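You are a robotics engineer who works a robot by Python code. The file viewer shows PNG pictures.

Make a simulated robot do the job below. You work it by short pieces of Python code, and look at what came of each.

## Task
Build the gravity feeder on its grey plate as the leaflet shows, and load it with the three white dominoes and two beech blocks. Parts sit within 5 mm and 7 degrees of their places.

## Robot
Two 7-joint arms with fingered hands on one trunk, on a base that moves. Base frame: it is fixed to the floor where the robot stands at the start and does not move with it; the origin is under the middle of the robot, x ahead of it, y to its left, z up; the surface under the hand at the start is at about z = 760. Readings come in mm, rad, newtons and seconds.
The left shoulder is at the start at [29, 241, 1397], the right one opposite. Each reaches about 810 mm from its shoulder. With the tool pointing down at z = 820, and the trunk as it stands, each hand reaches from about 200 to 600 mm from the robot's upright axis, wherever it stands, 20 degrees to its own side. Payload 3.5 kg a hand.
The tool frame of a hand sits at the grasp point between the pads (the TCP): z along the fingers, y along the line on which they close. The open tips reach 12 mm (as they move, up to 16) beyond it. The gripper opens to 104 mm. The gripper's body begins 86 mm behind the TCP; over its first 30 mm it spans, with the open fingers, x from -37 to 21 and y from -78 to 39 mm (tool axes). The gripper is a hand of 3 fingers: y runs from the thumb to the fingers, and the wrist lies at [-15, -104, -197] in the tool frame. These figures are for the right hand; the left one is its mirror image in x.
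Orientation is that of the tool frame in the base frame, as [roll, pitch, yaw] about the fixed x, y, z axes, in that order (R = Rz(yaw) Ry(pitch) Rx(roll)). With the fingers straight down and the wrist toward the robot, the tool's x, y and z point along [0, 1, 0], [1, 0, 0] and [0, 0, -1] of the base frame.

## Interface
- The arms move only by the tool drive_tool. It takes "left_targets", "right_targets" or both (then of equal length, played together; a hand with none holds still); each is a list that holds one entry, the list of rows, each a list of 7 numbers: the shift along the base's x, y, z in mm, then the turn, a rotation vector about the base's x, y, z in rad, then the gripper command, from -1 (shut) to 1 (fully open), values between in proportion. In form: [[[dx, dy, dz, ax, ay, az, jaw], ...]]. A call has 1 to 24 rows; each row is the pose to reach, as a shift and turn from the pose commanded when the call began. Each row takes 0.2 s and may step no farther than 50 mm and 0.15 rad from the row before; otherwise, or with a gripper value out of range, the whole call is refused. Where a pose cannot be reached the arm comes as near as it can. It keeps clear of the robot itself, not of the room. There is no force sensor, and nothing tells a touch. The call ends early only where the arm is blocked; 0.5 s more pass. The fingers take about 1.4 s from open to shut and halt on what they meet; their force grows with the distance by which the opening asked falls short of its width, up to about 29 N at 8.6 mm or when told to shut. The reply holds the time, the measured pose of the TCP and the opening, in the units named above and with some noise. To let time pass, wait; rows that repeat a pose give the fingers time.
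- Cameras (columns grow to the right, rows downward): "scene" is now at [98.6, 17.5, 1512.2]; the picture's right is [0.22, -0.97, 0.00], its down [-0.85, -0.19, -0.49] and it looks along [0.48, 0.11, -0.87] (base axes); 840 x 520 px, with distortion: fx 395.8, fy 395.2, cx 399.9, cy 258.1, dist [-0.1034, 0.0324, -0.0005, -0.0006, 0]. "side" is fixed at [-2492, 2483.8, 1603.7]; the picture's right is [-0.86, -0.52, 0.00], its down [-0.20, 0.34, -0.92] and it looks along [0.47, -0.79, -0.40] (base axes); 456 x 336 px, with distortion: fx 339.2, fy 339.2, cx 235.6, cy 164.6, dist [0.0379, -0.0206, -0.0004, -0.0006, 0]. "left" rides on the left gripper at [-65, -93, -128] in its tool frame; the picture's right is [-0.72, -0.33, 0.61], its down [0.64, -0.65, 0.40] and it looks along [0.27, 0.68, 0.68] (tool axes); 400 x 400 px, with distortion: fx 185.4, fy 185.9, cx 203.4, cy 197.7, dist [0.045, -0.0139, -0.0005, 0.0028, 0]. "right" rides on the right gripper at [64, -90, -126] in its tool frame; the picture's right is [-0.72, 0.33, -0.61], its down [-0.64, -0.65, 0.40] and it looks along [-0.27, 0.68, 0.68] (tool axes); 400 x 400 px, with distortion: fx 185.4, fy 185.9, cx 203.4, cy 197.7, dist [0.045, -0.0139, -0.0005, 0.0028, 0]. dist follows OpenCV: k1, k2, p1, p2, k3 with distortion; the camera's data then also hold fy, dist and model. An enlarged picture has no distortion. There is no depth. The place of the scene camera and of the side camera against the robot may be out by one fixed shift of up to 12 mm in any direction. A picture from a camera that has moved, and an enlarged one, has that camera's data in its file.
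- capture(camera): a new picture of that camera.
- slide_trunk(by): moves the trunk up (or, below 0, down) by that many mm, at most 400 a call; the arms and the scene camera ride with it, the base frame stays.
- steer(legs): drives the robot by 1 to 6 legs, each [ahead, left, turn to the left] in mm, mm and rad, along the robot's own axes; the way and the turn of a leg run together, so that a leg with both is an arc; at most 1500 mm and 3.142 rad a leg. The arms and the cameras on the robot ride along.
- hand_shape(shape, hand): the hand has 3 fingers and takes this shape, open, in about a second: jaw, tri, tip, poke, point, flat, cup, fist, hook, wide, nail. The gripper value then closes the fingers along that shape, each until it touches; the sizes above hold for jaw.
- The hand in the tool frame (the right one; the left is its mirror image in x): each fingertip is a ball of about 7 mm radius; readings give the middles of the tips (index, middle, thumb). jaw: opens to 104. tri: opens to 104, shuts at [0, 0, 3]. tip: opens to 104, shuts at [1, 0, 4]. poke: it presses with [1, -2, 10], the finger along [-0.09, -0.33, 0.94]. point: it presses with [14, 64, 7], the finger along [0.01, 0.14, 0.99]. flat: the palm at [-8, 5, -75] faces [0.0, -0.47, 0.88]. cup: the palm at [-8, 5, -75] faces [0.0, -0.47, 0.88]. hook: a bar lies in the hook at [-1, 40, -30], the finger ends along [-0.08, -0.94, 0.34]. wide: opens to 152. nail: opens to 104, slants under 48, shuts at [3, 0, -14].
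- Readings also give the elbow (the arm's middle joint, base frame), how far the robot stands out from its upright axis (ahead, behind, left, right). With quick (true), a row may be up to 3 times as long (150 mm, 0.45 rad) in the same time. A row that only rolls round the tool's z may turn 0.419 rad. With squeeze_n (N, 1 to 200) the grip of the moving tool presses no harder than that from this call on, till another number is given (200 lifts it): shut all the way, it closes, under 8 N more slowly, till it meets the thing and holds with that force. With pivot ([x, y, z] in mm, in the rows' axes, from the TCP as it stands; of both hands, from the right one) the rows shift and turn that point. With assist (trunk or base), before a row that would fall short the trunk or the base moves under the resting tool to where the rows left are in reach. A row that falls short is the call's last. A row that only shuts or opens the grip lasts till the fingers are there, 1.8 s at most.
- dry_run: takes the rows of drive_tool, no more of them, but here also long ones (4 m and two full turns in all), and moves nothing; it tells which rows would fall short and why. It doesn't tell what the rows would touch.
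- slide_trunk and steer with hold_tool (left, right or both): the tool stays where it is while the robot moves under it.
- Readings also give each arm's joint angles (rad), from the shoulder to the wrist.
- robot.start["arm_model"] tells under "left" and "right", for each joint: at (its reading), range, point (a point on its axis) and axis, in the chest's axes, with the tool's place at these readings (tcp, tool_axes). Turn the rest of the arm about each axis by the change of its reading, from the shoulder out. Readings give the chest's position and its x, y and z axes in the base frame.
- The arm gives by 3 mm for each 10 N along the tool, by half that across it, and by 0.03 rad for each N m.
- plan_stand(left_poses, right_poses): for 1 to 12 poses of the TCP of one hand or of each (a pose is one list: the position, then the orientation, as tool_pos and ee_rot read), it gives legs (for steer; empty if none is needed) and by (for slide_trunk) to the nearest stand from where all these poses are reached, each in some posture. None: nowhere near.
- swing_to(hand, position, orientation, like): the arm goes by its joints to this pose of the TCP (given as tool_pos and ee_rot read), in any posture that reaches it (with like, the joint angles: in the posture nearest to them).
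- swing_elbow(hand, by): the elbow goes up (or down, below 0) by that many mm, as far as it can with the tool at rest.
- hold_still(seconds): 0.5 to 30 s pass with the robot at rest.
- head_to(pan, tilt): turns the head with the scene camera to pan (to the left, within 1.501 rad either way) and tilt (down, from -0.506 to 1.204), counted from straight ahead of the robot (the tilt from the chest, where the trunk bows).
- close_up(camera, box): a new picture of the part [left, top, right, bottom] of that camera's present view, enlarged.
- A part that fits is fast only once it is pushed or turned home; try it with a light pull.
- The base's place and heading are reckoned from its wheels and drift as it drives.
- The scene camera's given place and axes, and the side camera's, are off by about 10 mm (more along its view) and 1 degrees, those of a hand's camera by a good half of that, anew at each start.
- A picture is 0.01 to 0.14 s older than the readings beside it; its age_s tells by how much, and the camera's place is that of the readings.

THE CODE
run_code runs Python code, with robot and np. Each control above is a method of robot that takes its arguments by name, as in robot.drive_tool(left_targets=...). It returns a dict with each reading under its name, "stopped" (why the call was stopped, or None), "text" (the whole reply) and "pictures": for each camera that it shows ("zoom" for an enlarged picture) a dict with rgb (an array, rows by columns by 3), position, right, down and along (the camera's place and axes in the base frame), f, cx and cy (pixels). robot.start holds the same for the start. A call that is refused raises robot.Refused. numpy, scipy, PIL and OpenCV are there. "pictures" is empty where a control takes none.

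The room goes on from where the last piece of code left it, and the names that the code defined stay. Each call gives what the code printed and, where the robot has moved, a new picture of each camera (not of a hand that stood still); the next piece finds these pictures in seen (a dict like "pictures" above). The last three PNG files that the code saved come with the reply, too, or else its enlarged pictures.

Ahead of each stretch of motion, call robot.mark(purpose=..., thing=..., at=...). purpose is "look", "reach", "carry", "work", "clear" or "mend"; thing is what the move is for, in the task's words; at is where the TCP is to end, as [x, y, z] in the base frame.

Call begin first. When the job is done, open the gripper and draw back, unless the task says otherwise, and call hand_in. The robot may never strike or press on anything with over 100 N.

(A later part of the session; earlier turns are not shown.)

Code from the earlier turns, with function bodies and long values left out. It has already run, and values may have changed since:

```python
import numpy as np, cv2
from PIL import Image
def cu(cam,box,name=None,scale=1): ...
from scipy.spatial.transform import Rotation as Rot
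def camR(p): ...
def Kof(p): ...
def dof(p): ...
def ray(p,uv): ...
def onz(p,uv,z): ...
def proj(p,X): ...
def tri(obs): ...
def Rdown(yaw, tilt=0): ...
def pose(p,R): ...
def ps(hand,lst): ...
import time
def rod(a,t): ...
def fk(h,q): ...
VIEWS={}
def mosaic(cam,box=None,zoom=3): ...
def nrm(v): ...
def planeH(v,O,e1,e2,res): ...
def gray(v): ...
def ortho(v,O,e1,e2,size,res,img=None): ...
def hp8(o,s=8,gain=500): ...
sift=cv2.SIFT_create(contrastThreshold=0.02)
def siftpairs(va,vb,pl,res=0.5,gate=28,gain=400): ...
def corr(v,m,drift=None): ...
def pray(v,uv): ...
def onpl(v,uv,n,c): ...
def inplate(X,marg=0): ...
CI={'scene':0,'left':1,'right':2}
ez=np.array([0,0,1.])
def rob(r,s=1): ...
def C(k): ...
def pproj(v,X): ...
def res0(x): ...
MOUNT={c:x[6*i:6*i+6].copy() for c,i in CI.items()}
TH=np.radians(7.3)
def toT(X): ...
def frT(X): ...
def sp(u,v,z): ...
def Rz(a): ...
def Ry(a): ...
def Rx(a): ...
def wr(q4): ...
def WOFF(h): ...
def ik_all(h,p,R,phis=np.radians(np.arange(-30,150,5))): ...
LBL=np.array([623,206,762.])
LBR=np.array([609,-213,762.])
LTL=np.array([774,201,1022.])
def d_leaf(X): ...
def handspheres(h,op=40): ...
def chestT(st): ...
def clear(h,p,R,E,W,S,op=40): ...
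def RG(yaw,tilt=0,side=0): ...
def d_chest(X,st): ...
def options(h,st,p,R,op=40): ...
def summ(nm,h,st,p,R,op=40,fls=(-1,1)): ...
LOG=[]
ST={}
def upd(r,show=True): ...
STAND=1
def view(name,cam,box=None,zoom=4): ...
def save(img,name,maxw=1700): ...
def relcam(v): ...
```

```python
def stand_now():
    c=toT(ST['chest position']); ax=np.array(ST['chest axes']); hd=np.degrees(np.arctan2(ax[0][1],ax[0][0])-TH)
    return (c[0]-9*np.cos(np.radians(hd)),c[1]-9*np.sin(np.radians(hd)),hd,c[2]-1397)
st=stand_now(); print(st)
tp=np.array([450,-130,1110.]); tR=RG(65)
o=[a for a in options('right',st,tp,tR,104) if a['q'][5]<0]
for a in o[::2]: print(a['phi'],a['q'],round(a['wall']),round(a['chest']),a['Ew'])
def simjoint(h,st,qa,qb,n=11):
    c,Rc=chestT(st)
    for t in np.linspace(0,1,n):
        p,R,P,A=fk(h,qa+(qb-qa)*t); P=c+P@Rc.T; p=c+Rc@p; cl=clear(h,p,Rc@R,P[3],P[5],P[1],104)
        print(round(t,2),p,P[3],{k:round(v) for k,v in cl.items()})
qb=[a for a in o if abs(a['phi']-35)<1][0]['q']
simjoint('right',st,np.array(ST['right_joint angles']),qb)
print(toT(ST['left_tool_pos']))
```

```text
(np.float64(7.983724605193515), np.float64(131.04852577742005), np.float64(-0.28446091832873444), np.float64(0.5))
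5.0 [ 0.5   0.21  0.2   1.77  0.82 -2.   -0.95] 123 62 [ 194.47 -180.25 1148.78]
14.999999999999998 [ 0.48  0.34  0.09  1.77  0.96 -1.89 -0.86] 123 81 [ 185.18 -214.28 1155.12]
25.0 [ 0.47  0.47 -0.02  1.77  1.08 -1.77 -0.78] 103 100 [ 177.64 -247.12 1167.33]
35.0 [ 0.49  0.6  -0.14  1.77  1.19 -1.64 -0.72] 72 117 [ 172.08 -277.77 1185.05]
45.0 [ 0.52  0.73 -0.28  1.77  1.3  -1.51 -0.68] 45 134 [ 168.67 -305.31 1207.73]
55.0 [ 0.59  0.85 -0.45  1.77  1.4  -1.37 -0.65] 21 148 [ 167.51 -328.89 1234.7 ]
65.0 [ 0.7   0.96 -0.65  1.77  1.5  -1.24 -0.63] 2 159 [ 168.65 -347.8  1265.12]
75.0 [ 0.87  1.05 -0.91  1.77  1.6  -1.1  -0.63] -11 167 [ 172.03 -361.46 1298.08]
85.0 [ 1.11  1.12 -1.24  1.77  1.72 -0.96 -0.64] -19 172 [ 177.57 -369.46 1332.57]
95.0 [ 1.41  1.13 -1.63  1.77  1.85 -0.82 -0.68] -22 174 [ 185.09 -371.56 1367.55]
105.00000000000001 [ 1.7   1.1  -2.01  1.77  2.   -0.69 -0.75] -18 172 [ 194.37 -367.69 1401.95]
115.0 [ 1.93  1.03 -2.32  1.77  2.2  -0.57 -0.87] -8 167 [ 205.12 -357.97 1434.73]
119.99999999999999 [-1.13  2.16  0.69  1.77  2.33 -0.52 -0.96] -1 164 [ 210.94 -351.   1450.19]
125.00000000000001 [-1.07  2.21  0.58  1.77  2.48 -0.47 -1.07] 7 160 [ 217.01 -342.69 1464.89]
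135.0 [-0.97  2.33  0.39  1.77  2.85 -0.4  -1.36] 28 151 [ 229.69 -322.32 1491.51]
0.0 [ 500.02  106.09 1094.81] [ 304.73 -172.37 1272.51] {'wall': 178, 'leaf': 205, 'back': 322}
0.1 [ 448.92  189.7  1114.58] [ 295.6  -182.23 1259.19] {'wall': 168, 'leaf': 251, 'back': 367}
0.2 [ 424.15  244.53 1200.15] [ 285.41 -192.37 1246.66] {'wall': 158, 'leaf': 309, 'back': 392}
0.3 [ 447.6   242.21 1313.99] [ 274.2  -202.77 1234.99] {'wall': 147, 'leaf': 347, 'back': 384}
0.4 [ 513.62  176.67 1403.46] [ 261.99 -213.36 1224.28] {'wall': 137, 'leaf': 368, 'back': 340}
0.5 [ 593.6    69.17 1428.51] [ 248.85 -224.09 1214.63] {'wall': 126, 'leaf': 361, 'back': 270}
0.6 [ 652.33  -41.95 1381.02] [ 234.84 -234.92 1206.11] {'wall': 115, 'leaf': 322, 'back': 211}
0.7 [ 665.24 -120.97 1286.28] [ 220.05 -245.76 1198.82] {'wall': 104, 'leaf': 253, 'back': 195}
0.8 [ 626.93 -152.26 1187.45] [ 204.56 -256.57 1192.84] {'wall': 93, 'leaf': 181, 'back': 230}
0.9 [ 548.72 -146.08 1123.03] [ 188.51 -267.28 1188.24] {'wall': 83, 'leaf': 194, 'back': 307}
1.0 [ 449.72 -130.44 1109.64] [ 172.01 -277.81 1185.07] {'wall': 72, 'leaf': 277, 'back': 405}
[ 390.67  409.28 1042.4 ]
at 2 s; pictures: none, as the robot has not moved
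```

```python
RT=Rot.from_euler('z',TH).as_matrix()
qb=[a for a in o if abs(a['phi']-30)<1][0]['q']
robot.mark(purpose='reach',thing='cross beam (right hand leaves the plate free)',at=frT(tp).tolist())
try:
    r=upd(robot.swing_to(hand='right',position=frT(tp).tolist(),orientation=Rot.from_matrix(RT@tR).as_euler('xyz').tolist(),like=qb.tolist()))
except robot.Refused as e: print('refused',e)
```

```text
time_s: 6.7
left_tool_pos: [335.7, 455.1, 1042.6]
left_ee_rot: [3.141, -0.001, 1.693]
left_gripper_width: 103.8
left_shape: jaw
left_fingertips: [[-5.4, 57.9, 3.3], [10.5, 59.3, 4.1], [-0.5, -58.2, 3.0]]
left_joint angles: [-0.054, 0.604, -0.124, 2.267, 0.351, -1.421, 0.464]
left_elbow: [-20.8, 542.2, 1145.3]
right_tool_pos: [462.7, -72.2, 1109.3]
right_ee_rot: [-3.141, -0.001, 2.835]
right_gripper_width: 103.7
right_shape: jaw
right_fingertips: [[6.4, 58.0, 2.8], [-11.6, 58.8, 3.9], [0.4, -58.9, 2.2]]
right_joint angles: [0.478, 0.553, -0.099, 1.775, 1.154, -1.689, -0.738]
right_elbow: [207.2, -245.1, 1177.6]
trunk travel left (down, up): [-492.0, 262.0]
robot x, y, heading: [-6.2, 130.1, 0.12]
stands out: [492.0, 240.0, 482.0, 465.0]
chest position: [2.7, 130.3, 1396.9]
chest axes: [[0.9922, 0.1222, -0.0251], [-0.1222, 0.9925, 0.0], [0.0249, 0.0031, 0.9997]]
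head pan, tilt: [0.223, 1.061]
at 7 s; pictures: scene, right, side
```

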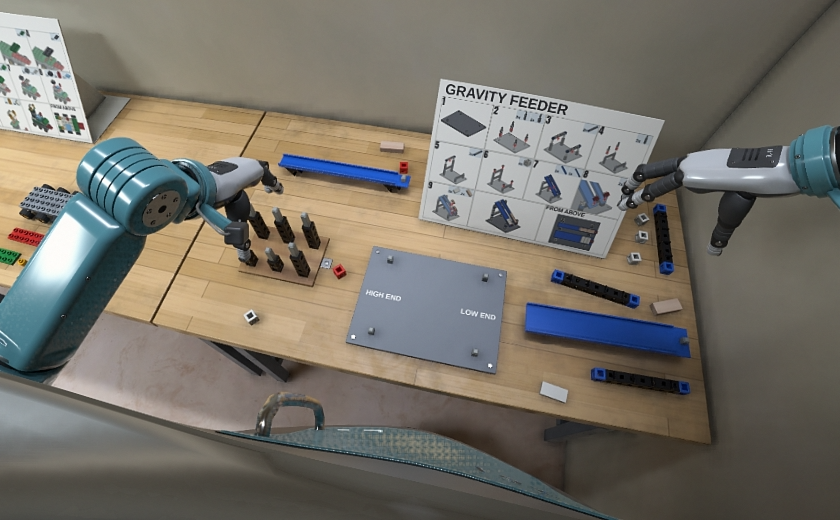

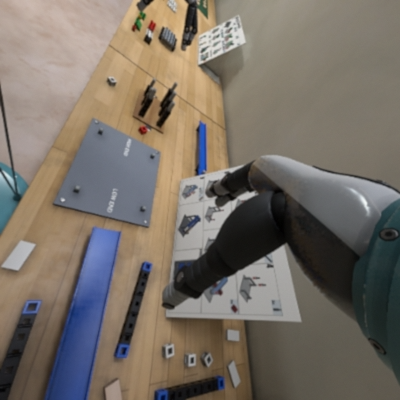

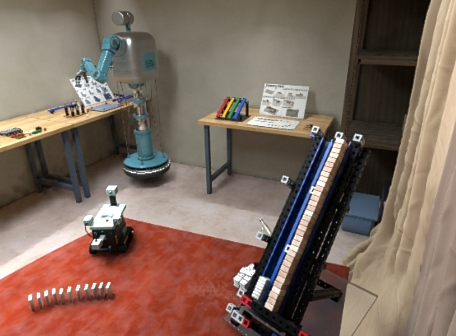

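```python
view('s2','scene',[200,70,720,420],5); view('r2','right',[0,40,310,400],4)
save(VIEWS['r2']['rgb'],'r.png')
p=cu('scene',[530,100,670,187],'a.png',1.8)
p=cu('scene',[490,170,630,257],'b.png',1.8)
```

```text
at 7 s; pictures: r.png, a.png, b.png
```

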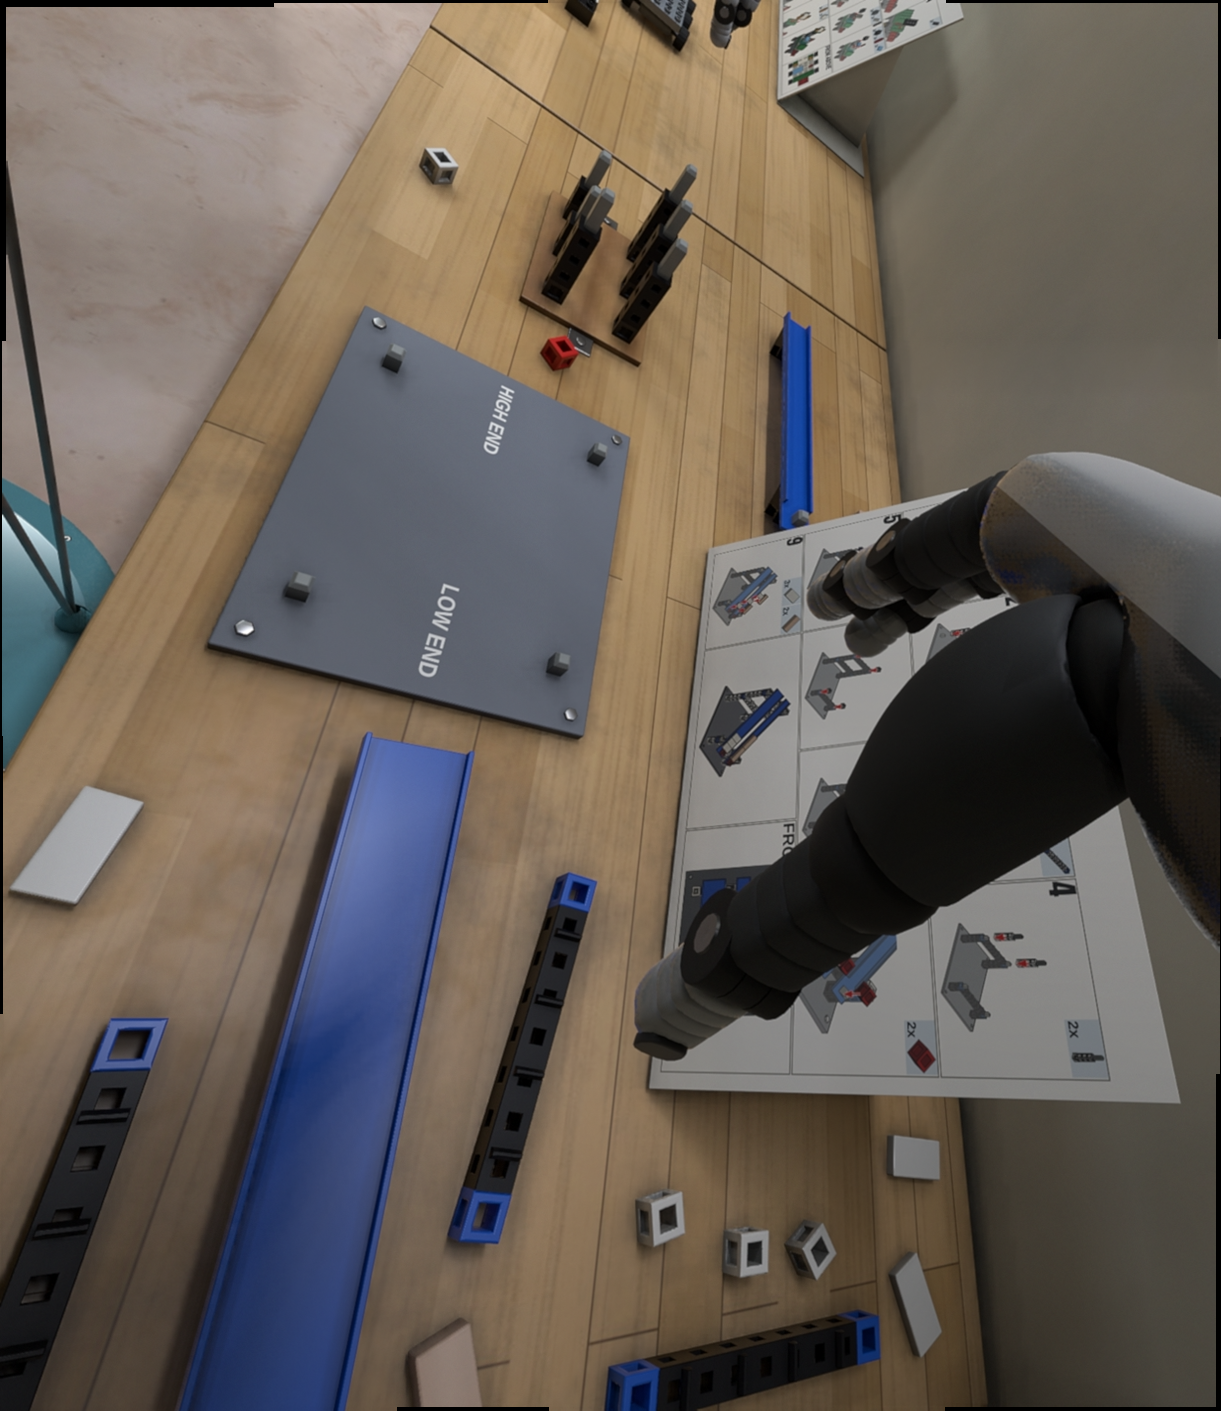

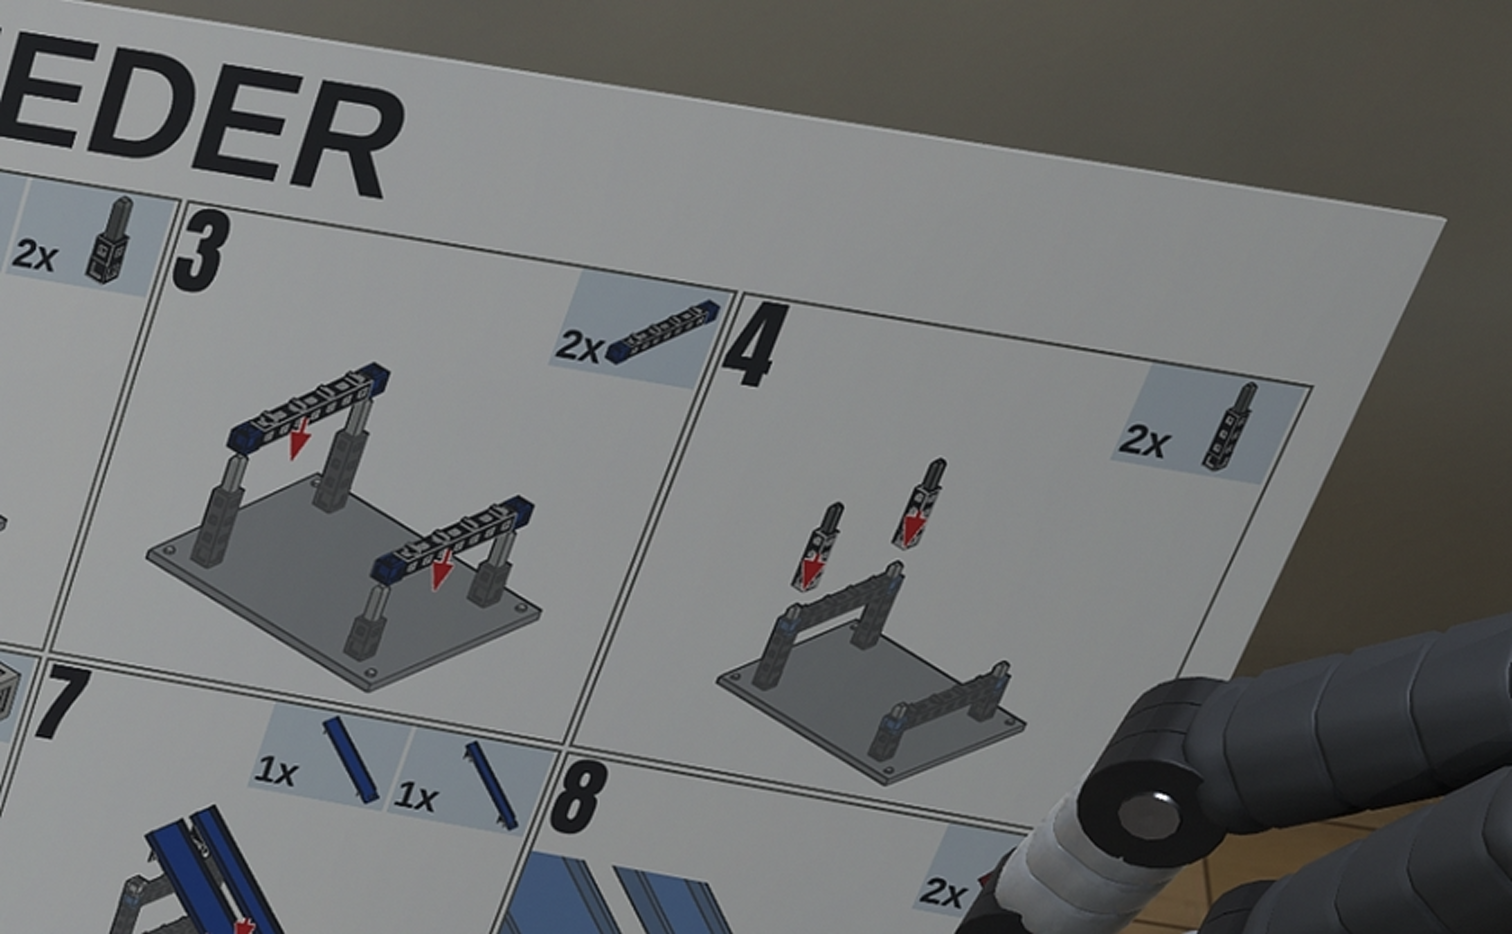

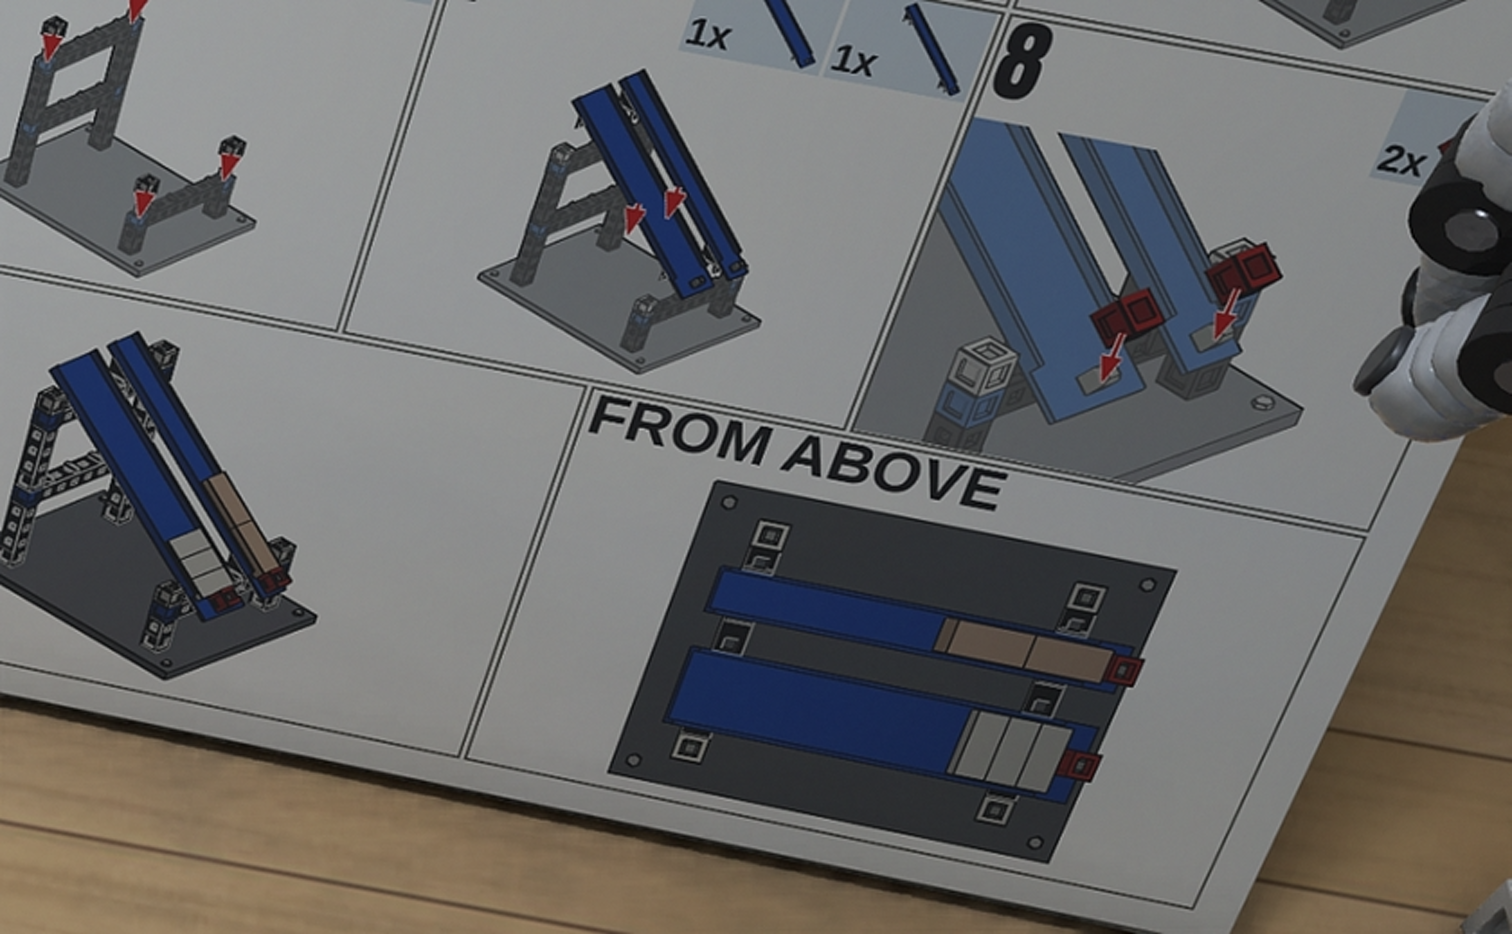

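```python
p=robot.capture(camera='left')['pictures']['left']; print(p['position'],VIEWS['l1']['position'],np.round(p['along'],4).tolist(),np.round(VIEWS['l1']['along'],4).tolist())
print(VIEWS['s1']['position'],VIEWS['s2']['position'],np.round(VIEWS['s1']['along'],4).tolist(),np.round(VIEWS['s2']['along'],4).tolist())
print(relcam(VIEWS['r2']))
def fkpose(h,s=None):
    s=s or ST; p,R,_,_=fk(h,np.array(s[h+'_joint angles'])); A=np.array(s['chest axes']).T; return np.array(s['chest position'])+A@p,A@R
for k in ('l0','l1','r0','r1','r2'):
    v=VIEWS[k]; p,R=fkpose(v['cam'],v['st']); print(k,(v['position']-p)@R)
```

```text
[ 251.6  378.8 1169.9] [ 251.9  379.9 1169.7] [0.6458, 0.3501, -0.6785] [0.6458, 0.3506, -0.6783]
[  87.6  160.1 1512.2] [  88.   159.1 1512.2] [0.4586, 0.1647, -0.8732] [0.4583, 0.1656, -0.8732]
(array([  66.01,  -89.84, -127.78]), array([-38.97,  47.94, 134.37]))
l0 [ -64.46  -91.72 -129.98]
l1 [ -65.54  -91.28 -128.31]
r0 [  64.14  -91.73 -127.95]
r1 [  64.32  -89.3  -127.36]
r2 [  67.03  -90.83 -127.75]
at 7 s; pictures: none, as the robot has not moved
```

```python
from scipy.spatial import cKDTree
from scipy.sparse import lil_matrix
DRIFT={0:np.zeros(3),1:np.zeros(3)}; DV={}; SHIFT=np.zeros(3)
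GEO=dict(zt=759.,zp=768.,leaf=None)
def corrT(v,m,drift,dv=None,shift=None):
    R=camR(v); p=np.array(v['position'])+R@m[:3]; R=R@Rot.from_rotvec(m[3:6]).as_matrix()
    if shift is not None and v['cam']=='scene': p=p+shift
    p=RT.T@p; R=RT.T@R
    Z=Rot.from_euler('z',drift[2]).as_matrix(); c=np.array([420,140,0.]); p=Z@(p-c)+c+np.r_[drift[:2],0]; R=Z@R
    if dv is not None: p=p+dv[:3]; R=Rot.from_rotvec(dv[3:]).as_matrix()@R
    return dict(cam=v['cam'],position=p,right=R[:,0],down=R[:,1],along=R[:,2],R=R,f=v['f'],cx=v['cx'],cy=v['cy'],rgb=v['rgb'],g=gray(v))
def C(k,usedv=True):
    v=VIEWS[k]; return corrT(v,MOUNT[v['cam']],DRIFT[v['stand']],DV.get(k) if usedv else None,SHIFT)
_camR=camR
def camR(p): return p['R'] if 'R' in p else _camR(p)
e1=nrm(LBR-LBL); e2=nrm(LTL-LBL); e2=nrm(e2-e1*(e2@e1))
PL={'leaf':(LBL+e2*305-e1*5,e1,-e2,(430,310)),'table':(np.array([900,700,760.]),np.array([0,-1.,0]),np.array([-1.,0,0]),(1110,640))}
nl=np.cross(e1,e2); nl/=nl[0]; GEO['leaf']=np.array([nl[1],nl[2],nrm(nl)@LBL])
FEAT={}
def feats(k,pl,res=0.5):
    if (k,pl) not in FEAT:
        O,e1,e2,size=PL[pl]; v=C(k); o,H=ortho(v,O,e1,e2,size,res)
        valid,_=ortho(v,O,e1,e2,size,res,img=(v['rgb'].max(2)>0).astype(np.uint8)*255)
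        h,w=o.shape; yy,xx=np.mgrid[:h,:w]; front=(H[2,0]*xx+H[2,1]*yy+H[2,2])>20
        mask=cv2.erode(((valid>250)&front).astype(np.uint8),np.ones((15,15),np.uint8))
        kp,de=sift.detectAndCompute(hp8(o,gain=300 if pl=='leaf' else 900),mask)
        if len(kp)<5: FEAT[k,pl]=None
        else:
            P=np.array([a.pt for a in kp]); FEAT[k,pl]=dict(P=P*res,uv=cv2.perspectiveTransform(P[None],H)[0],de=de,an=np.array([a.angle for a in kp]),sz=np.array([a.size for a in kp]))
    return FEAT[k,pl]
def match(a,b,pl,gate=20,nmax=200):
    A,B=feats(a,pl),feats(b,pl)
    if A is None or B is None: return None
    T=cKDTree(B['P']); I=[];J=[]
    for i,js in enumerate(T.query_ball_point(A['P'],gate)):
        if len(js)<2 or A['sz'][i]>16: continue
        d=np.linalg.norm(B['de'][js]-A['de'][i],axis=1); o=np.argsort(d); j=js[o[0]]
        if d[o[0]]<0.65*d[o[1]] and d[o[0]]<230 and abs((A['an'][i]-B['an'][j]+180)%360-180)<15 and 0.75<A['sz'][i]/B['sz'][j]<1.33: I.append(i);J.append(j)
    if len(I)<15: return None
    I=np.array(I);J=np.array(J)
    if pl=='table':
        X=np.c_[900-A['P'][I,1],700-A['P'][I,0]]
        bad=((abs(X[:,0]-421)<125)&(abs(X[:,1]-143)<160))|((X[:,0]>600)&(X[:,1]<230)&(X[:,1]>-260))|(X[:,1]<-400)|(X[:,0]<266)|((abs(X[:,0]-480)<85)&(abs(X[:,1]-470)<110))
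        I=I[~bad];J=J[~bad]
        if len(I)<15: return None
    Hh,m=cv2.findHomography(A['P'][I],B['P'][J],cv2.RANSAC,0.8)
    if m is None or m.sum()<15: return None
    I=I[m.ravel()>0];J=J[m.ravel()>0]
    # spread evenly
    cell=(A['P'][I]//25).astype(int); _,inv=np.unique(cell,axis=0,return_inverse=True); inv=inv.ravel(); rank=np.zeros(len(I))
    for c in range(inv.max()+1): w=np.where(inv==c)[0]; rank[w[np.argsort(A['sz'][I[w]])]]=np.arange(len(w))
    sel=np.argsort(rank,kind='stable')[:nmax]
    return A['uv'][I[sel]],B['uv'][J[sel]]
M={}
def addmatches(ks,refs):
    for a in ks:
        for b in refs:
            if a==b or (b,a,'table') in M or (b,a,'leaf') in M: continue
            for pl in PL:
                m=match(a,b,pl)
                if m is not None: M[a,b,pl]=m
t=time.time(); addmatches(list(VIEWS),list(VIEWS)); print(time.time()-t,{k:len(v[0]) for k,v in M.items()})
def BA(sv=(0.6,0.0006),verbose=True,zprior=(760,5),keys=None):
    global SHIFT
    ks=[k for k in (keys or VIEWS) if any(k in m[:2] for m in M)]; sts=sorted(s for s in DRIFT if s!=1)
    MM={m:v for m,v in M.items() if m[0] in ks and m[1] in ks}
    x0=np.r_[np.concatenate([MOUNT[c] for c in CI]),SHIFT,GEO['zt'],GEO['leaf'],np.concatenate([DRIFT[s] for s in sts]),np.concatenate([DV.get(k,np.zeros(6)) for k in ks])]
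    o1=25; o2=o1+3*len(sts)
    sg=np.r_[[7,7,11],[.012]*3,[4,4,7],[.008]*3,[4,4,7],[.008]*3,[6]*3,zprior[1],.1,.1,100,np.tile([15,15,.03],len(sts)),np.tile([sv[0]]*3+[sv[1]]*3,len(ks))]
    mu=np.zeros_like(x0); mu[21]=zprior[0]; mu[22:25]=GEO['leaf']
    def cam(x,k):
        v=VIEWS[k]; dr=np.zeros(3) if v['stand']==1 else x[o1+3*sts.index(v['stand']):][:3]
        return corrT(v,x[6*CI[v['cam']]:][:6],dr,x[o2+6*ks.index(k):][:6],x[18:21])
    def resm(x,V,m):
        a,b,pl=m; ua,ub=MM[m]
        X=onpl(V[a],ua,nrm([1,x[22],x[23]]),x[24]) if pl=='leaf' else onpl(V[a],ua,ez,x[21])
        return (pproj(V[b],X)-ub).ravel()
    x=x0.copy()
    for it in range(8):
        V={k:cam(x,k) for k in ks}; r={m:resm(x,V,m) for m in MM}
        off=np.cumsum([0]+[len(r[m]) for m in MM]); J=np.zeros((off[-1],len(x)))
        for j in range(len(x)):
            xx=x.copy(); xx[j]+=sg[j]*1e-3
            ch=[ks[(j-o2)//6]] if j>=o2 else ks
            V2=dict(V); V2.update({k:cam(xx,k) for k in ch})
            for i,m in enumerate(MM):
                if m[0] in ch or m[1] in ch: J[off[i]:off[i+1],j]=(resm(xx,V2,m)-r[m])/1e-3
        rr=np.concatenate(list(r.values())); s_=[8,4,2,1,.6,.6,.6,.6][it]; w=1/(1+(rr/s_)**2)/1.5**2
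        Hs=J.T@(J*w[:,None])+np.eye(len(x)); g=J.T@(rr*w)+(x-mu)/sg; x=x-np.linalg.solve(Hs,g)*sg
    sd=np.sqrt(np.diag(np.linalg.inv(Hs)))*sg
    for c,i in CI.items(): MOUNT[c]=x[6*i:6*i+6].copy()
    SHIFT=x[18:21].copy(); GEO['zt']=x[21]; GEO['leaf']=x[22:25].copy()
    for i,s in enumerate(sts): DRIFT[s]=x[o1+3*i:][:3].copy()
    for i,k in enumerate(ks): DV[k]=x[o2+6*i:][:6].copy()
    u=np.array([1,1,1,57.3,57.3,57.3])
    if verbose:
        for c,i in CI.items(): print(c,MOUNT[c]*u,'+-',sd[6*i:6*i+6]*u)
        print('shift',SHIFT,'zt',x[21],sd[21],'leaf',x[22:25],'med',np.median(abs(rr)),{s:DRIFT[s]*[1,1,57.3] for s in sts})
        for k in ks: print(k,DV[k]*u)
t=time.time(); BA(); print(time.time()-t)
```

```text
65.08436632156372 {('s0', 'l0', 'leaf'): 200, ('s0', 'l0', 'table'): 200, ('s0', 'r0', 'leaf'): 200, ('s0', 'r0', 'table'): 200, ('s0', 's1', 'leaf'): 200, ('s0', 's1', 'table'): 200, ('s0', 'l1', 'leaf'): 200, ('s0', 'l1', 'table'): 200, ('s0', 'r1', 'leaf'): 200, ('s0', 'r1', 'table'): 200, ('s0', 's2', 'leaf'): 200, ('s0', 's2', 'table'): 200, ('s0', 'r2', 'leaf'): 110, ('s0', 'r2', 'table'): 200, ('l0', 'r0', 'leaf'): 200, ('l0', 'r0', 'table'): 200, ('l0', 's1', 'leaf'): 200, ('l0', 's1', 'table'): 200, ('l0', 'l1', 'leaf'): 200, ('l0', 'l1', 'table'): 200, ('l0', 'r1', 'leaf'): 200, ('l0', 'r1', 'table'): 200, ('l0', 's2', 'leaf'): 200, ('l0', 's2', 'table'): 200, ('l0', 'r2', 'leaf'): 200, ('l0', 'r2', 'table'): 200, ('r0', 's1', 'leaf'): 200, ('r0', 's1', 'table'): 200, ('r0', 'l1', 'leaf'): 200, ('r0', 'l1', 'table'): 36, ('r0', 'r1', 'leaf'): 200, ('r0', 'r1', 'table'): 200, ('r0', 's2', 'leaf'): 200, ('r0', 's2', 'table'): 200, ('r0', 'r2', 'leaf'): 200, ('r0', 'r2', 'table'): 200, ('s1', 'l1', 'leaf'): 200, ('s1', 'l1', 'table'): 200, ('s1',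 'r1', 'leaf'): 200, ('s1', 'r1', 'table'): 200, ('s1', 's2', 'leaf'): 200, ('s1', 's2', 'table'): 200, ('s1', 'r2', 'leaf'): 126, ('s1', 'r2', 'table'): 200, ('l1', 'r1', 'leaf'): 200, ('l1', 'r1', 'table'): 200, ('l1', 's2', 'leaf'): 200, ('l1', 's2', 'table'): 200, ('l1', 'r2', 'leaf'): 200, ('l1', 'r2', 'table'): 200, ('r1', 's2', 'leaf'): 200, ('r1', 's2', 'table'): 200, ('r1', 'r2', 'leaf'): 200, ('r1', 'r2', 'table'): 200, ('s2', 'r2', 'leaf'): 186, ('s2', 'r2', 'table'): 200}
scene [ 7.33 -3.75 13.06 -0.22 -0.11  0.59] +- [4.31 4.34 6.4  0.03 0.12 0.21]
left [-2.92  1.87  9.88  0.22  0.6  -0.84] +- [2.6  2.74 3.15 0.15 0.1  0.16]
right [ -0.4    3.21 -13.09   0.4    0.75  -0.22] +- [1.93 1.64 3.18 0.15 0.1  0.16]
shift [ 4.58 -1.78 -2.06] zt 761.03758759008 3.1132973163250686 leaf [ -0.04  -0.58 149.37] med 0.19301730603208966 {0: array([ 1.6 ,  1.74, -0.14])}
s0 [-0.17 -0.08  0.03  0.   -0.    0.01]
l0 [-0.34 -0.15 -0.63  0.   -0.01  0.  ]
r0 [ 0.51  0.23 -0.15 -0.01 -0.02 -0.01]
s1 [ 0.04  0.11 -0.01 -0.01  0.   -0.01]
l1 [ 0.36  0.29  0.6  -0.01  0.01 -0.  ]
r1 [-0.55 -0.31  0.23  0.04 -0.05  0.04]
s2 [ 0.17 -0.05 -0.03  0.    0.   -0.  ]
r2 [-0.02 -0.03 -0.05 -0.07 -0.   -0.02]
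3.084742546081543
at 7 s; pictures: none, as the robot has not moved
```

```python
def box(c,s,R=None): return dict(c=np.array(c,float),h=np.array(s,float)/2,R=np.eye(3) if R is None else R)
def bedges(b):
    out=[]
    for ax in range(3):
        i,j=(ax+1)%3,(ax+2)%3
        for si in(-1,1):
            for sj in(-1,1):
                a=np.zeros(3);a[i]=si*b['h'][i];a[j]=sj*b['h'][j]; e=np.zeros(3);e[ax]=b['h'][ax]
                out.append((b['c']+b['R']@(a-e),b['c']+b['R']@(a+e)))
    return out
def rect(c,a,b):
    c,a,b=[np.array(t,float) for t in(c,a,b)]; P=[c+a+b,c+a-b,c-a-b,c-a+b]; return [(P[i],P[(i+1)%4]) for i in range(4)]
def mk(boxes,extra=(),occ=(),noedge=()):
    return dict(seg=[e for b in boxes for e in bedges(b)]+list(extra),occ=list(boxes)+list(occ))
def pegm(z0,z1,w=10.,ch=2.,chh=4.,x=0,y=0):
    b=box((x,y,(z0+z1-chh)/2),(w,w,z1-chh-z0)); t=w/2-ch
    return b,rect((x,y,z1),(t,0,0),(0,t,0))+[(np.array([x+sx*w/2,y+sy*w/2,z1-chh]),np.array([x+sx*t,y+sy*t,z1])) for sx in(-1,1) for sy in(-1,1)],box((x,y,z1-chh/2),(2*t,2*t,chh))
def samples(m,step=1.5):
    P=[];T=[]
    for a,b in m['seg']:
        L=np.linalg.norm(b-a); n=max(1,min(40,int(L/step))); t=(np.arange(n)+.5)/n; t=t if L<4 else (0.8+t*(L-1.6))/L
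        P.append(a+np.outer(t,b-a)); T.append(np.tile((b-a)/L,(n,1)))
    return np.vstack(P),np.vstack(T)
def visible(P,o,occ):
    vis=np.ones(len(P),bool)
    for b in occ:
        p=(P-b['c'])@b['R']; d=(o-P)@b['R']; h=b['h']-0.08; d=np.where(abs(d)<1e-9,1e-9,d)
        t1=(-h-p)/d;t2=(h-p)/d; tn=np.minimum(t1,t2).max(1); tf=np.maximum(t1,t2).min(1)
        vis&=~((tn<tf)&(tf>0)&(tn<1))
    return vis
def drawm(im,v,m,p,R,x0,y0,s,col=(0,255,0),dots=True):
    P,T=samples(m,0.7 if not dots else 1.2); vis=visible(P,(v['position']-p)@R,m['occ']); uv=(pproj(v,P[vis]@R.T+p)-[x0,y0]+.5)*s-.5
    for u in uv:
        if np.all(abs(u)<1e4): cv2.circle(im,(int(u[0]*16),int(u[1]*16)),14,col,-1,cv2.LINE_AA,4)
def crop(v,X,half=25,objs=(),out=500,gamma=0.7,pts=()):
    X=np.array(X,float); uv=pproj(v,X)[0]; dep=(X-v['position'])@v['along']; r=half*v['f']/dep; s=out/(2*r); x0,y0=uv-r
    Mx=np.array([[s,0,(-x0+.5)*s-.5],[0,s,(-y0+.5)*s-.5]]); src=v['rgb'] if s>0.8 else cv2.GaussianBlur(v['rgb'],(0,0),0.4/s)
    im=cv2.warpAffine(src,Mx,(out,out),flags=cv2.INTER_CUBIC); im=(255*(im/255.)**gamma).astype(np.uint8)
    cols=[(0,255,0),(255,0,255),(255,255,0),(0,255,255),(255,0,0)]
    for i,(m,p,R) in enumerate(objs): drawm(im,v,m,np.array(p,float),R,x0,y0,s,cols[i%5])
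    for q in pts:
        u=(pproj(v,q)[0]-[x0,y0]+.5)*s-.5; cv2.drawMarker(im,(int(u[0]),int(u[1])),(255,0,0),cv2.MARKER_CROSS,12,1)
    return im
def grid(ims,name,ncol=3):
    while len(ims)%ncol: ims=ims+[np.zeros_like(ims[0])]
    Image.fromarray(np.vstack([np.hstack(ims[i:i+ncol]) for i in range(0,len(ims),ncol)])).save(name)
from scipy.ndimage import map_coordinates
def edgeobs(v,P,T,rad):
    uv=pproj(v,P); t=pproj(v,P+T*0.1)-uv; L=np.linalg.norm(t,axis=1); t/=L[:,None]+1e-12; n=np.c_[-t[:,1],t[:,0]]
    ppm=v['f']/((P-v['position'])@v['along']); r=max(2.5,rad*np.median(ppm)); ss=np.arange(-np.ceil(r)-3,np.ceil(r)+3.01,0.5); ts=np.linspace(-1,1,5)*max(1.5,0.6*np.median(ppm))
    Gd=uv[:,None,None,:]+ss[None,:,None,None]*n[:,None,None,:]+ts[None,None,:,None]*t[:,None,None,:]
    H,W=v['rgb'].shape[:2]; ok=(Gd[...,0].min((1,2))>3)&(Gd[...,1].min((1,2))>3)&(Gd[...,0].max((1,2))<W-4)&(Gd[...,1].max((1,2))<H-4)&(L/0.1>0.25*ppm)
    mx=Gd[...,0].reshape(len(P),-1).astype(np.float32);my=Gd[...,1].reshape(len(P),-1).astype(np.float32)
    pr=cv2.remap(v['rgb'],mx,my,cv2.INTER_LINEAR).reshape(len(P),len(ss),5,3).astype(np.float32).mean(2)
    from scipy.ndimage import gaussian_filter1d
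    gr=np.linalg.norm(gaussian_filter1d(pr,2.0,axis=1,order=1),axis=2)*2; lev=gaussian_filter1d(pr.mean(2),4,axis=1)
    pk=np.zeros_like(gr,bool); pk[:,1:-1]=(gr[:,1:-1]>=gr[:,:-2])&(gr[:,1:-1]>gr[:,2:]); rel=gr/(lev+25)
    scv=np.where(pk&(abs(ss)<=r)[None],np.minimum(rel,0.25)*np.exp(-0.5*(ss/(0.7*r))**2)[None],0); j=scv.argmax(1); i=np.arange(len(P)); j=np.clip(j,1,len(ss)-2)
    a,b,c=gr[i,j-1],gr[i,j],gr[i,j+1]; d=ss[j]+0.25*(a-c)/np.minimum(a-2*b+c,-1e-6)
    w=np.clip((rel[i,j]-0.015)/0.06,0,1)*ok*(scv[i,j]>0)
    return uv+np.clip(d,-r,r)[:,None]*n,n,w,ppm
def fit(fn,x0,views,sg,rads=(3,2,1.2,0.8,0.6),masks=None,quiet=False,step=1.5):
    """fn(x)->(model,p,R) or list of these; prior sigma sg"""
    x=np.array(x0,float); x0=x.copy(); sg=np.array(sg,float)
    def pts(x):
        o=fn(x); o=o if isinstance(o,list) else [o]; return o
    o0=pts(x); ns=[[max(1,min(40,int(np.linalg.norm(b-a)/step))) for a,b in m['seg']] for m,p,R in o0]
    def world(x):
        P=[];T=[];occ=[]
        for (m,p,R),nn in zip(pts(x),ns):
            for (a,b),n in zip(m['seg'],nn):
                L=np.linalg.norm(b-a); t=(np.arange(n)+.5)/n; t=t if L<4 else (0.9+t*(L-1.8))/L
                P.append((a+np.outer(t,b-a))@R.T+p); T.append(np.tile(R@(b-a)/L,(n,1)))
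            occ+=[dict(c=R@b['c']+p,h=b['h'],R=R@b['R']) for b in m['occ']]
        return np.vstack(P),np.vstack(T),occ
    for rad in rads:
        P,T,occ=world(x); obs=[]
        for vi,v in enumerate(views):
            vis=visible(P,v['position'],occ)&((P-v['position'])@v['along']>20)
            if masks is not None: vis&=masks(v,P)
            idx=np.where(vis)[0]
            if len(idx): obs.append((v,idx)+edgeobs(v,P[idx],T[idx],rad))
        def res(x):
            P=world(x)[0]; return np.concatenate([((pproj(v,P[idx])-uv)*n).sum(1)/ppm for v,idx,uv,n,w,ppm in obs])
        W0=np.concatenate([o[4] for o in obs])
        for it in range(3):
            r=res(x); J=np.array([(res(x+np.eye(len(x))[j]*sg[j]*1e-3)-r)/1e-3 for j in range(len(x))]).T if it==0 else J
            w=W0/(1+(r/(0.35*rad))**2)/1.0**2
            Hs=J.T@(J*w[:,None])+np.eye(len(x)); x=x-np.linalg.solve(Hs,J.T@(r*w)+(x-x0)/sg)*sg
    r=res(x)
    if not quiet: print('fit',x,'sd',np.sqrt(np.diag(np.linalg.inv(Hs)))*sg,'inl',int((W0*(abs(r)<0.35)).sum()),'/',len(r))
    return x
def plate_fn(x):
    cx,cy,z,yaw,a,b,L,W,w,h,ch,chh=x; bs=[box((0,0,-3),(W,L,6))]; ex=[];oc=[]
    ex+=rect((0,0,0),(W/2,0,0),(0,L/2,0)); oc+=bs; bs=[]
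    for sx in(-1,1):
        for sy in(-1,1):
            bb,e,o=pegm(0,h,w,ch,chh,sx*a/2,sy*b/2); bs.append(bb); ex+=e; oc.append(o)
    return mk(bs,ex,oc),np.array([cx,cy,z]),Rz(yaw)
vs=[C(k) for k in VIEWS]
X=[tri([(C('s0'),(np.array(s)+.5)/0.6-.5),(C('l0'),l)])[0] for s,l in [((666,620),(769,1186)),((950,642),(1138,852)),((612,838),(1077,1569)),((620,592),(677,1212)),((541,885),(1055,1749))]]
print(np.array(X))
xp=fit(plate_fn,[(X[0][0]+X[2][0])/2,(X[0][1]+X[1][1])/2,X[3][2],0,158.5,198,287,217,10,17,2,4],vs,[3,3,3,1,3,3,3,3,1,3,1,1.5])
o=plate_fn(xp)
grid([crop(C(k),o[1]+o[2]@np.array(q),16,[o],400) for q in [(80,100,8),(80,-100,8),(-80,100,8)] for k in('s2','l0','r1','r2')],'a.png',4)
```

```text
[[502.87 244.6  790.85]
 [503.52  47.95 787.29]
 [346.8  247.47 785.49]
 [534.21 289.69 770.12]
 [317.95 291.22 768.29]]
fit [425.36 147.98 770.08  -0.38 158.78 198.41 286.99 217.78  10.82  17.7    2.03   3.72] sd [0.05 0.04 0.14 0.02 0.09 0.08 0.14 0.12 0.06 0.21 0.07 0.24] inl 2220 / 4077
at 7 s; pictures: a.png
```

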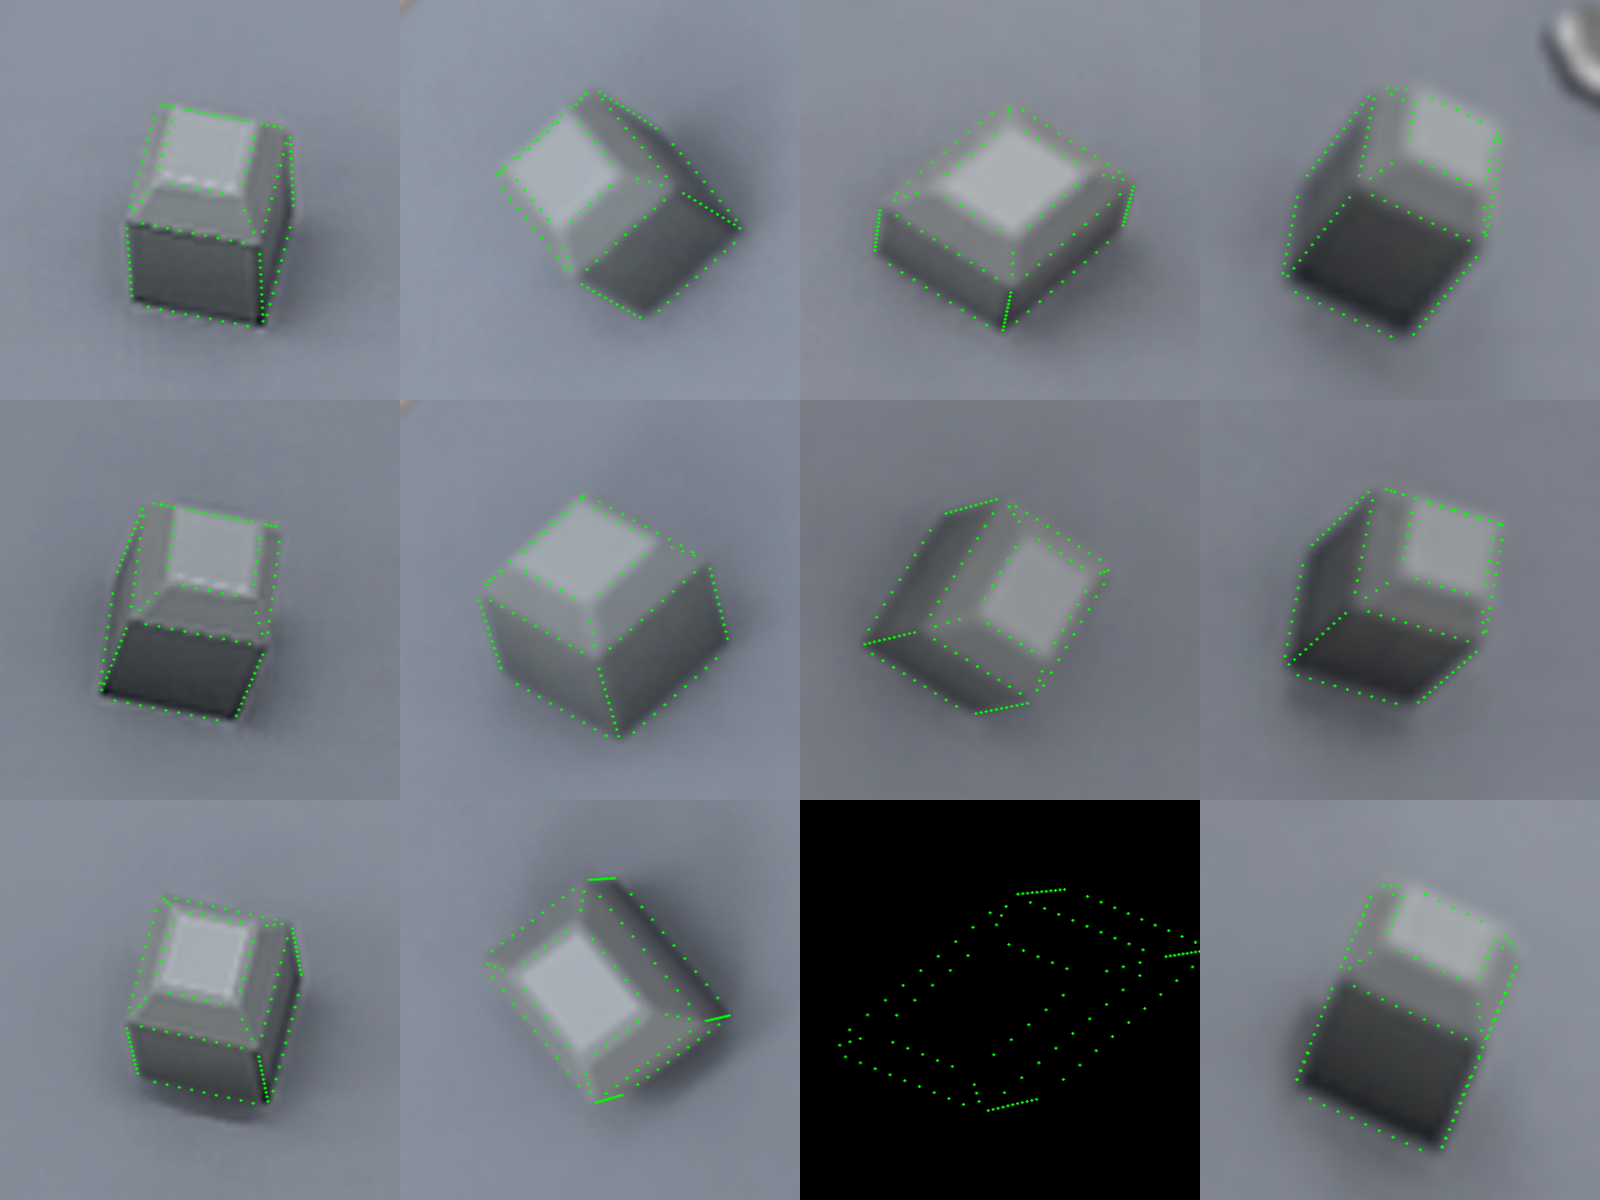

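```python
def postm(Hb,w=20.,pw=11.,ph=38.):
    b,e,o=pegm(Hb,Hb+ph,pw,2,4); return mk([box((0,0,Hb/2),(w,w,Hb)),b],e,[o])
RK=[(0,0,1),(0,1,0),(0,2,0),(1,0,1),(1,1,1),(1,2,1)]
def rack_fn(x):
    x0,y0,z,yaw,a,b,HL,HS,w,pw,ph=x; R=Rz(yaw)
    return [(postm(HL if l else HS,w,pw,ph),np.array([x0,y0,z])+R@[i*a,j*b,0],R) for i,j,l in RK]
print(tri([(C('l0'),(398,1587)),(C('s0'),(np.array([335,611])+.5)/0.6-.5)]))
X=tri([(C('l0'),(398,1587)),(C('s0'),(np.array([335,611])+.5)/0.6-.5)])[0]
vs=[C(k) for k in ('s0','l0','s2','l1','r2')]
xr=fit(rack_fn,[X[0],X[1],X[2]-118,-0.4,70,60,80,40,20,11,38],vs,[3,3,4,1,2,2,3,3,1,1,3],rads=(4,3,2,1.2,.8,.6))
o=rack_fn(xr)
grid([crop(C(k),[472,465,825],85,o,750) for k in('s2','l0','l1','r2')],'a.png',2)
```

```text
(array([435.64, 404.91, 896.99]), [0.7595537729759457, 0.7595537729760236])
fit [437.89 408.25 778.29  -0.51  68.71  60.31  77.59  38.15  19.01  10.99  37.66] sd [0.08 0.12 0.23 0.05 0.08 0.09 0.2  0.25 0.07 0.09 0.17] inl 1700 / 8666
at 7 s; pictures: a.png
```

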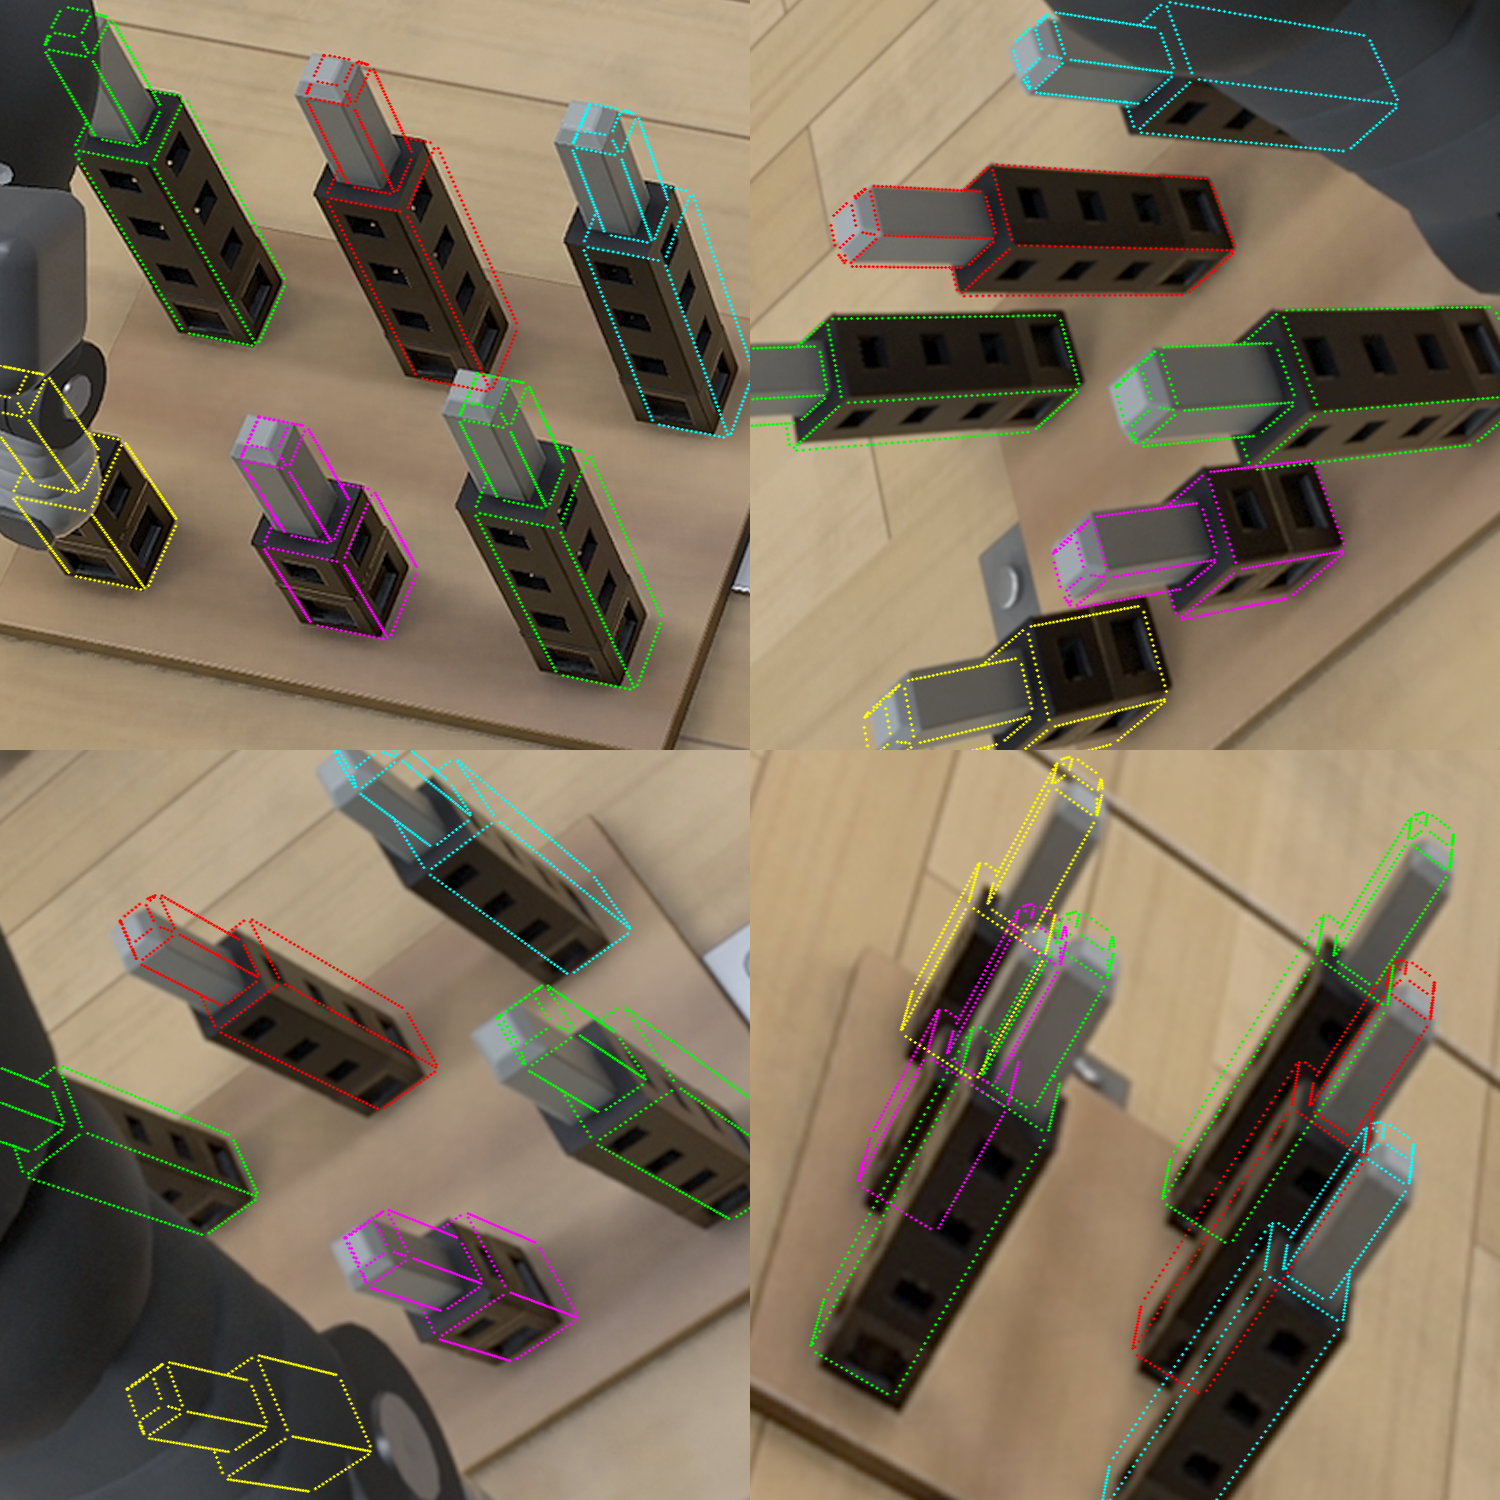

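```python
xr=fit(rack_fn,[441,415,769.5,-0.4,69.5,59.5,79.4,39.7,19.8,10.9,37.7],vs,[3,3,3,1,1,1,1,1,.5,.5,1],rads=(4,3,2,1.2,.8,.6))
o=rack_fn(xr)
grid([crop(C(k),[472,465,825],85,o,750) for k in('s2','l0','l1','r2')],'a.png',2)
```

```text
fit [441.94 415.63 769.12  -0.41  69.44  59.57  79.32  39.63  19.31  10.78  37.62] sd [0.04 0.05 0.12 0.03 0.05 0.05 0.13 0.15 0.04 0.05 0.11] inl 5581 / 8679
at 7 s; pictures: a.png
```

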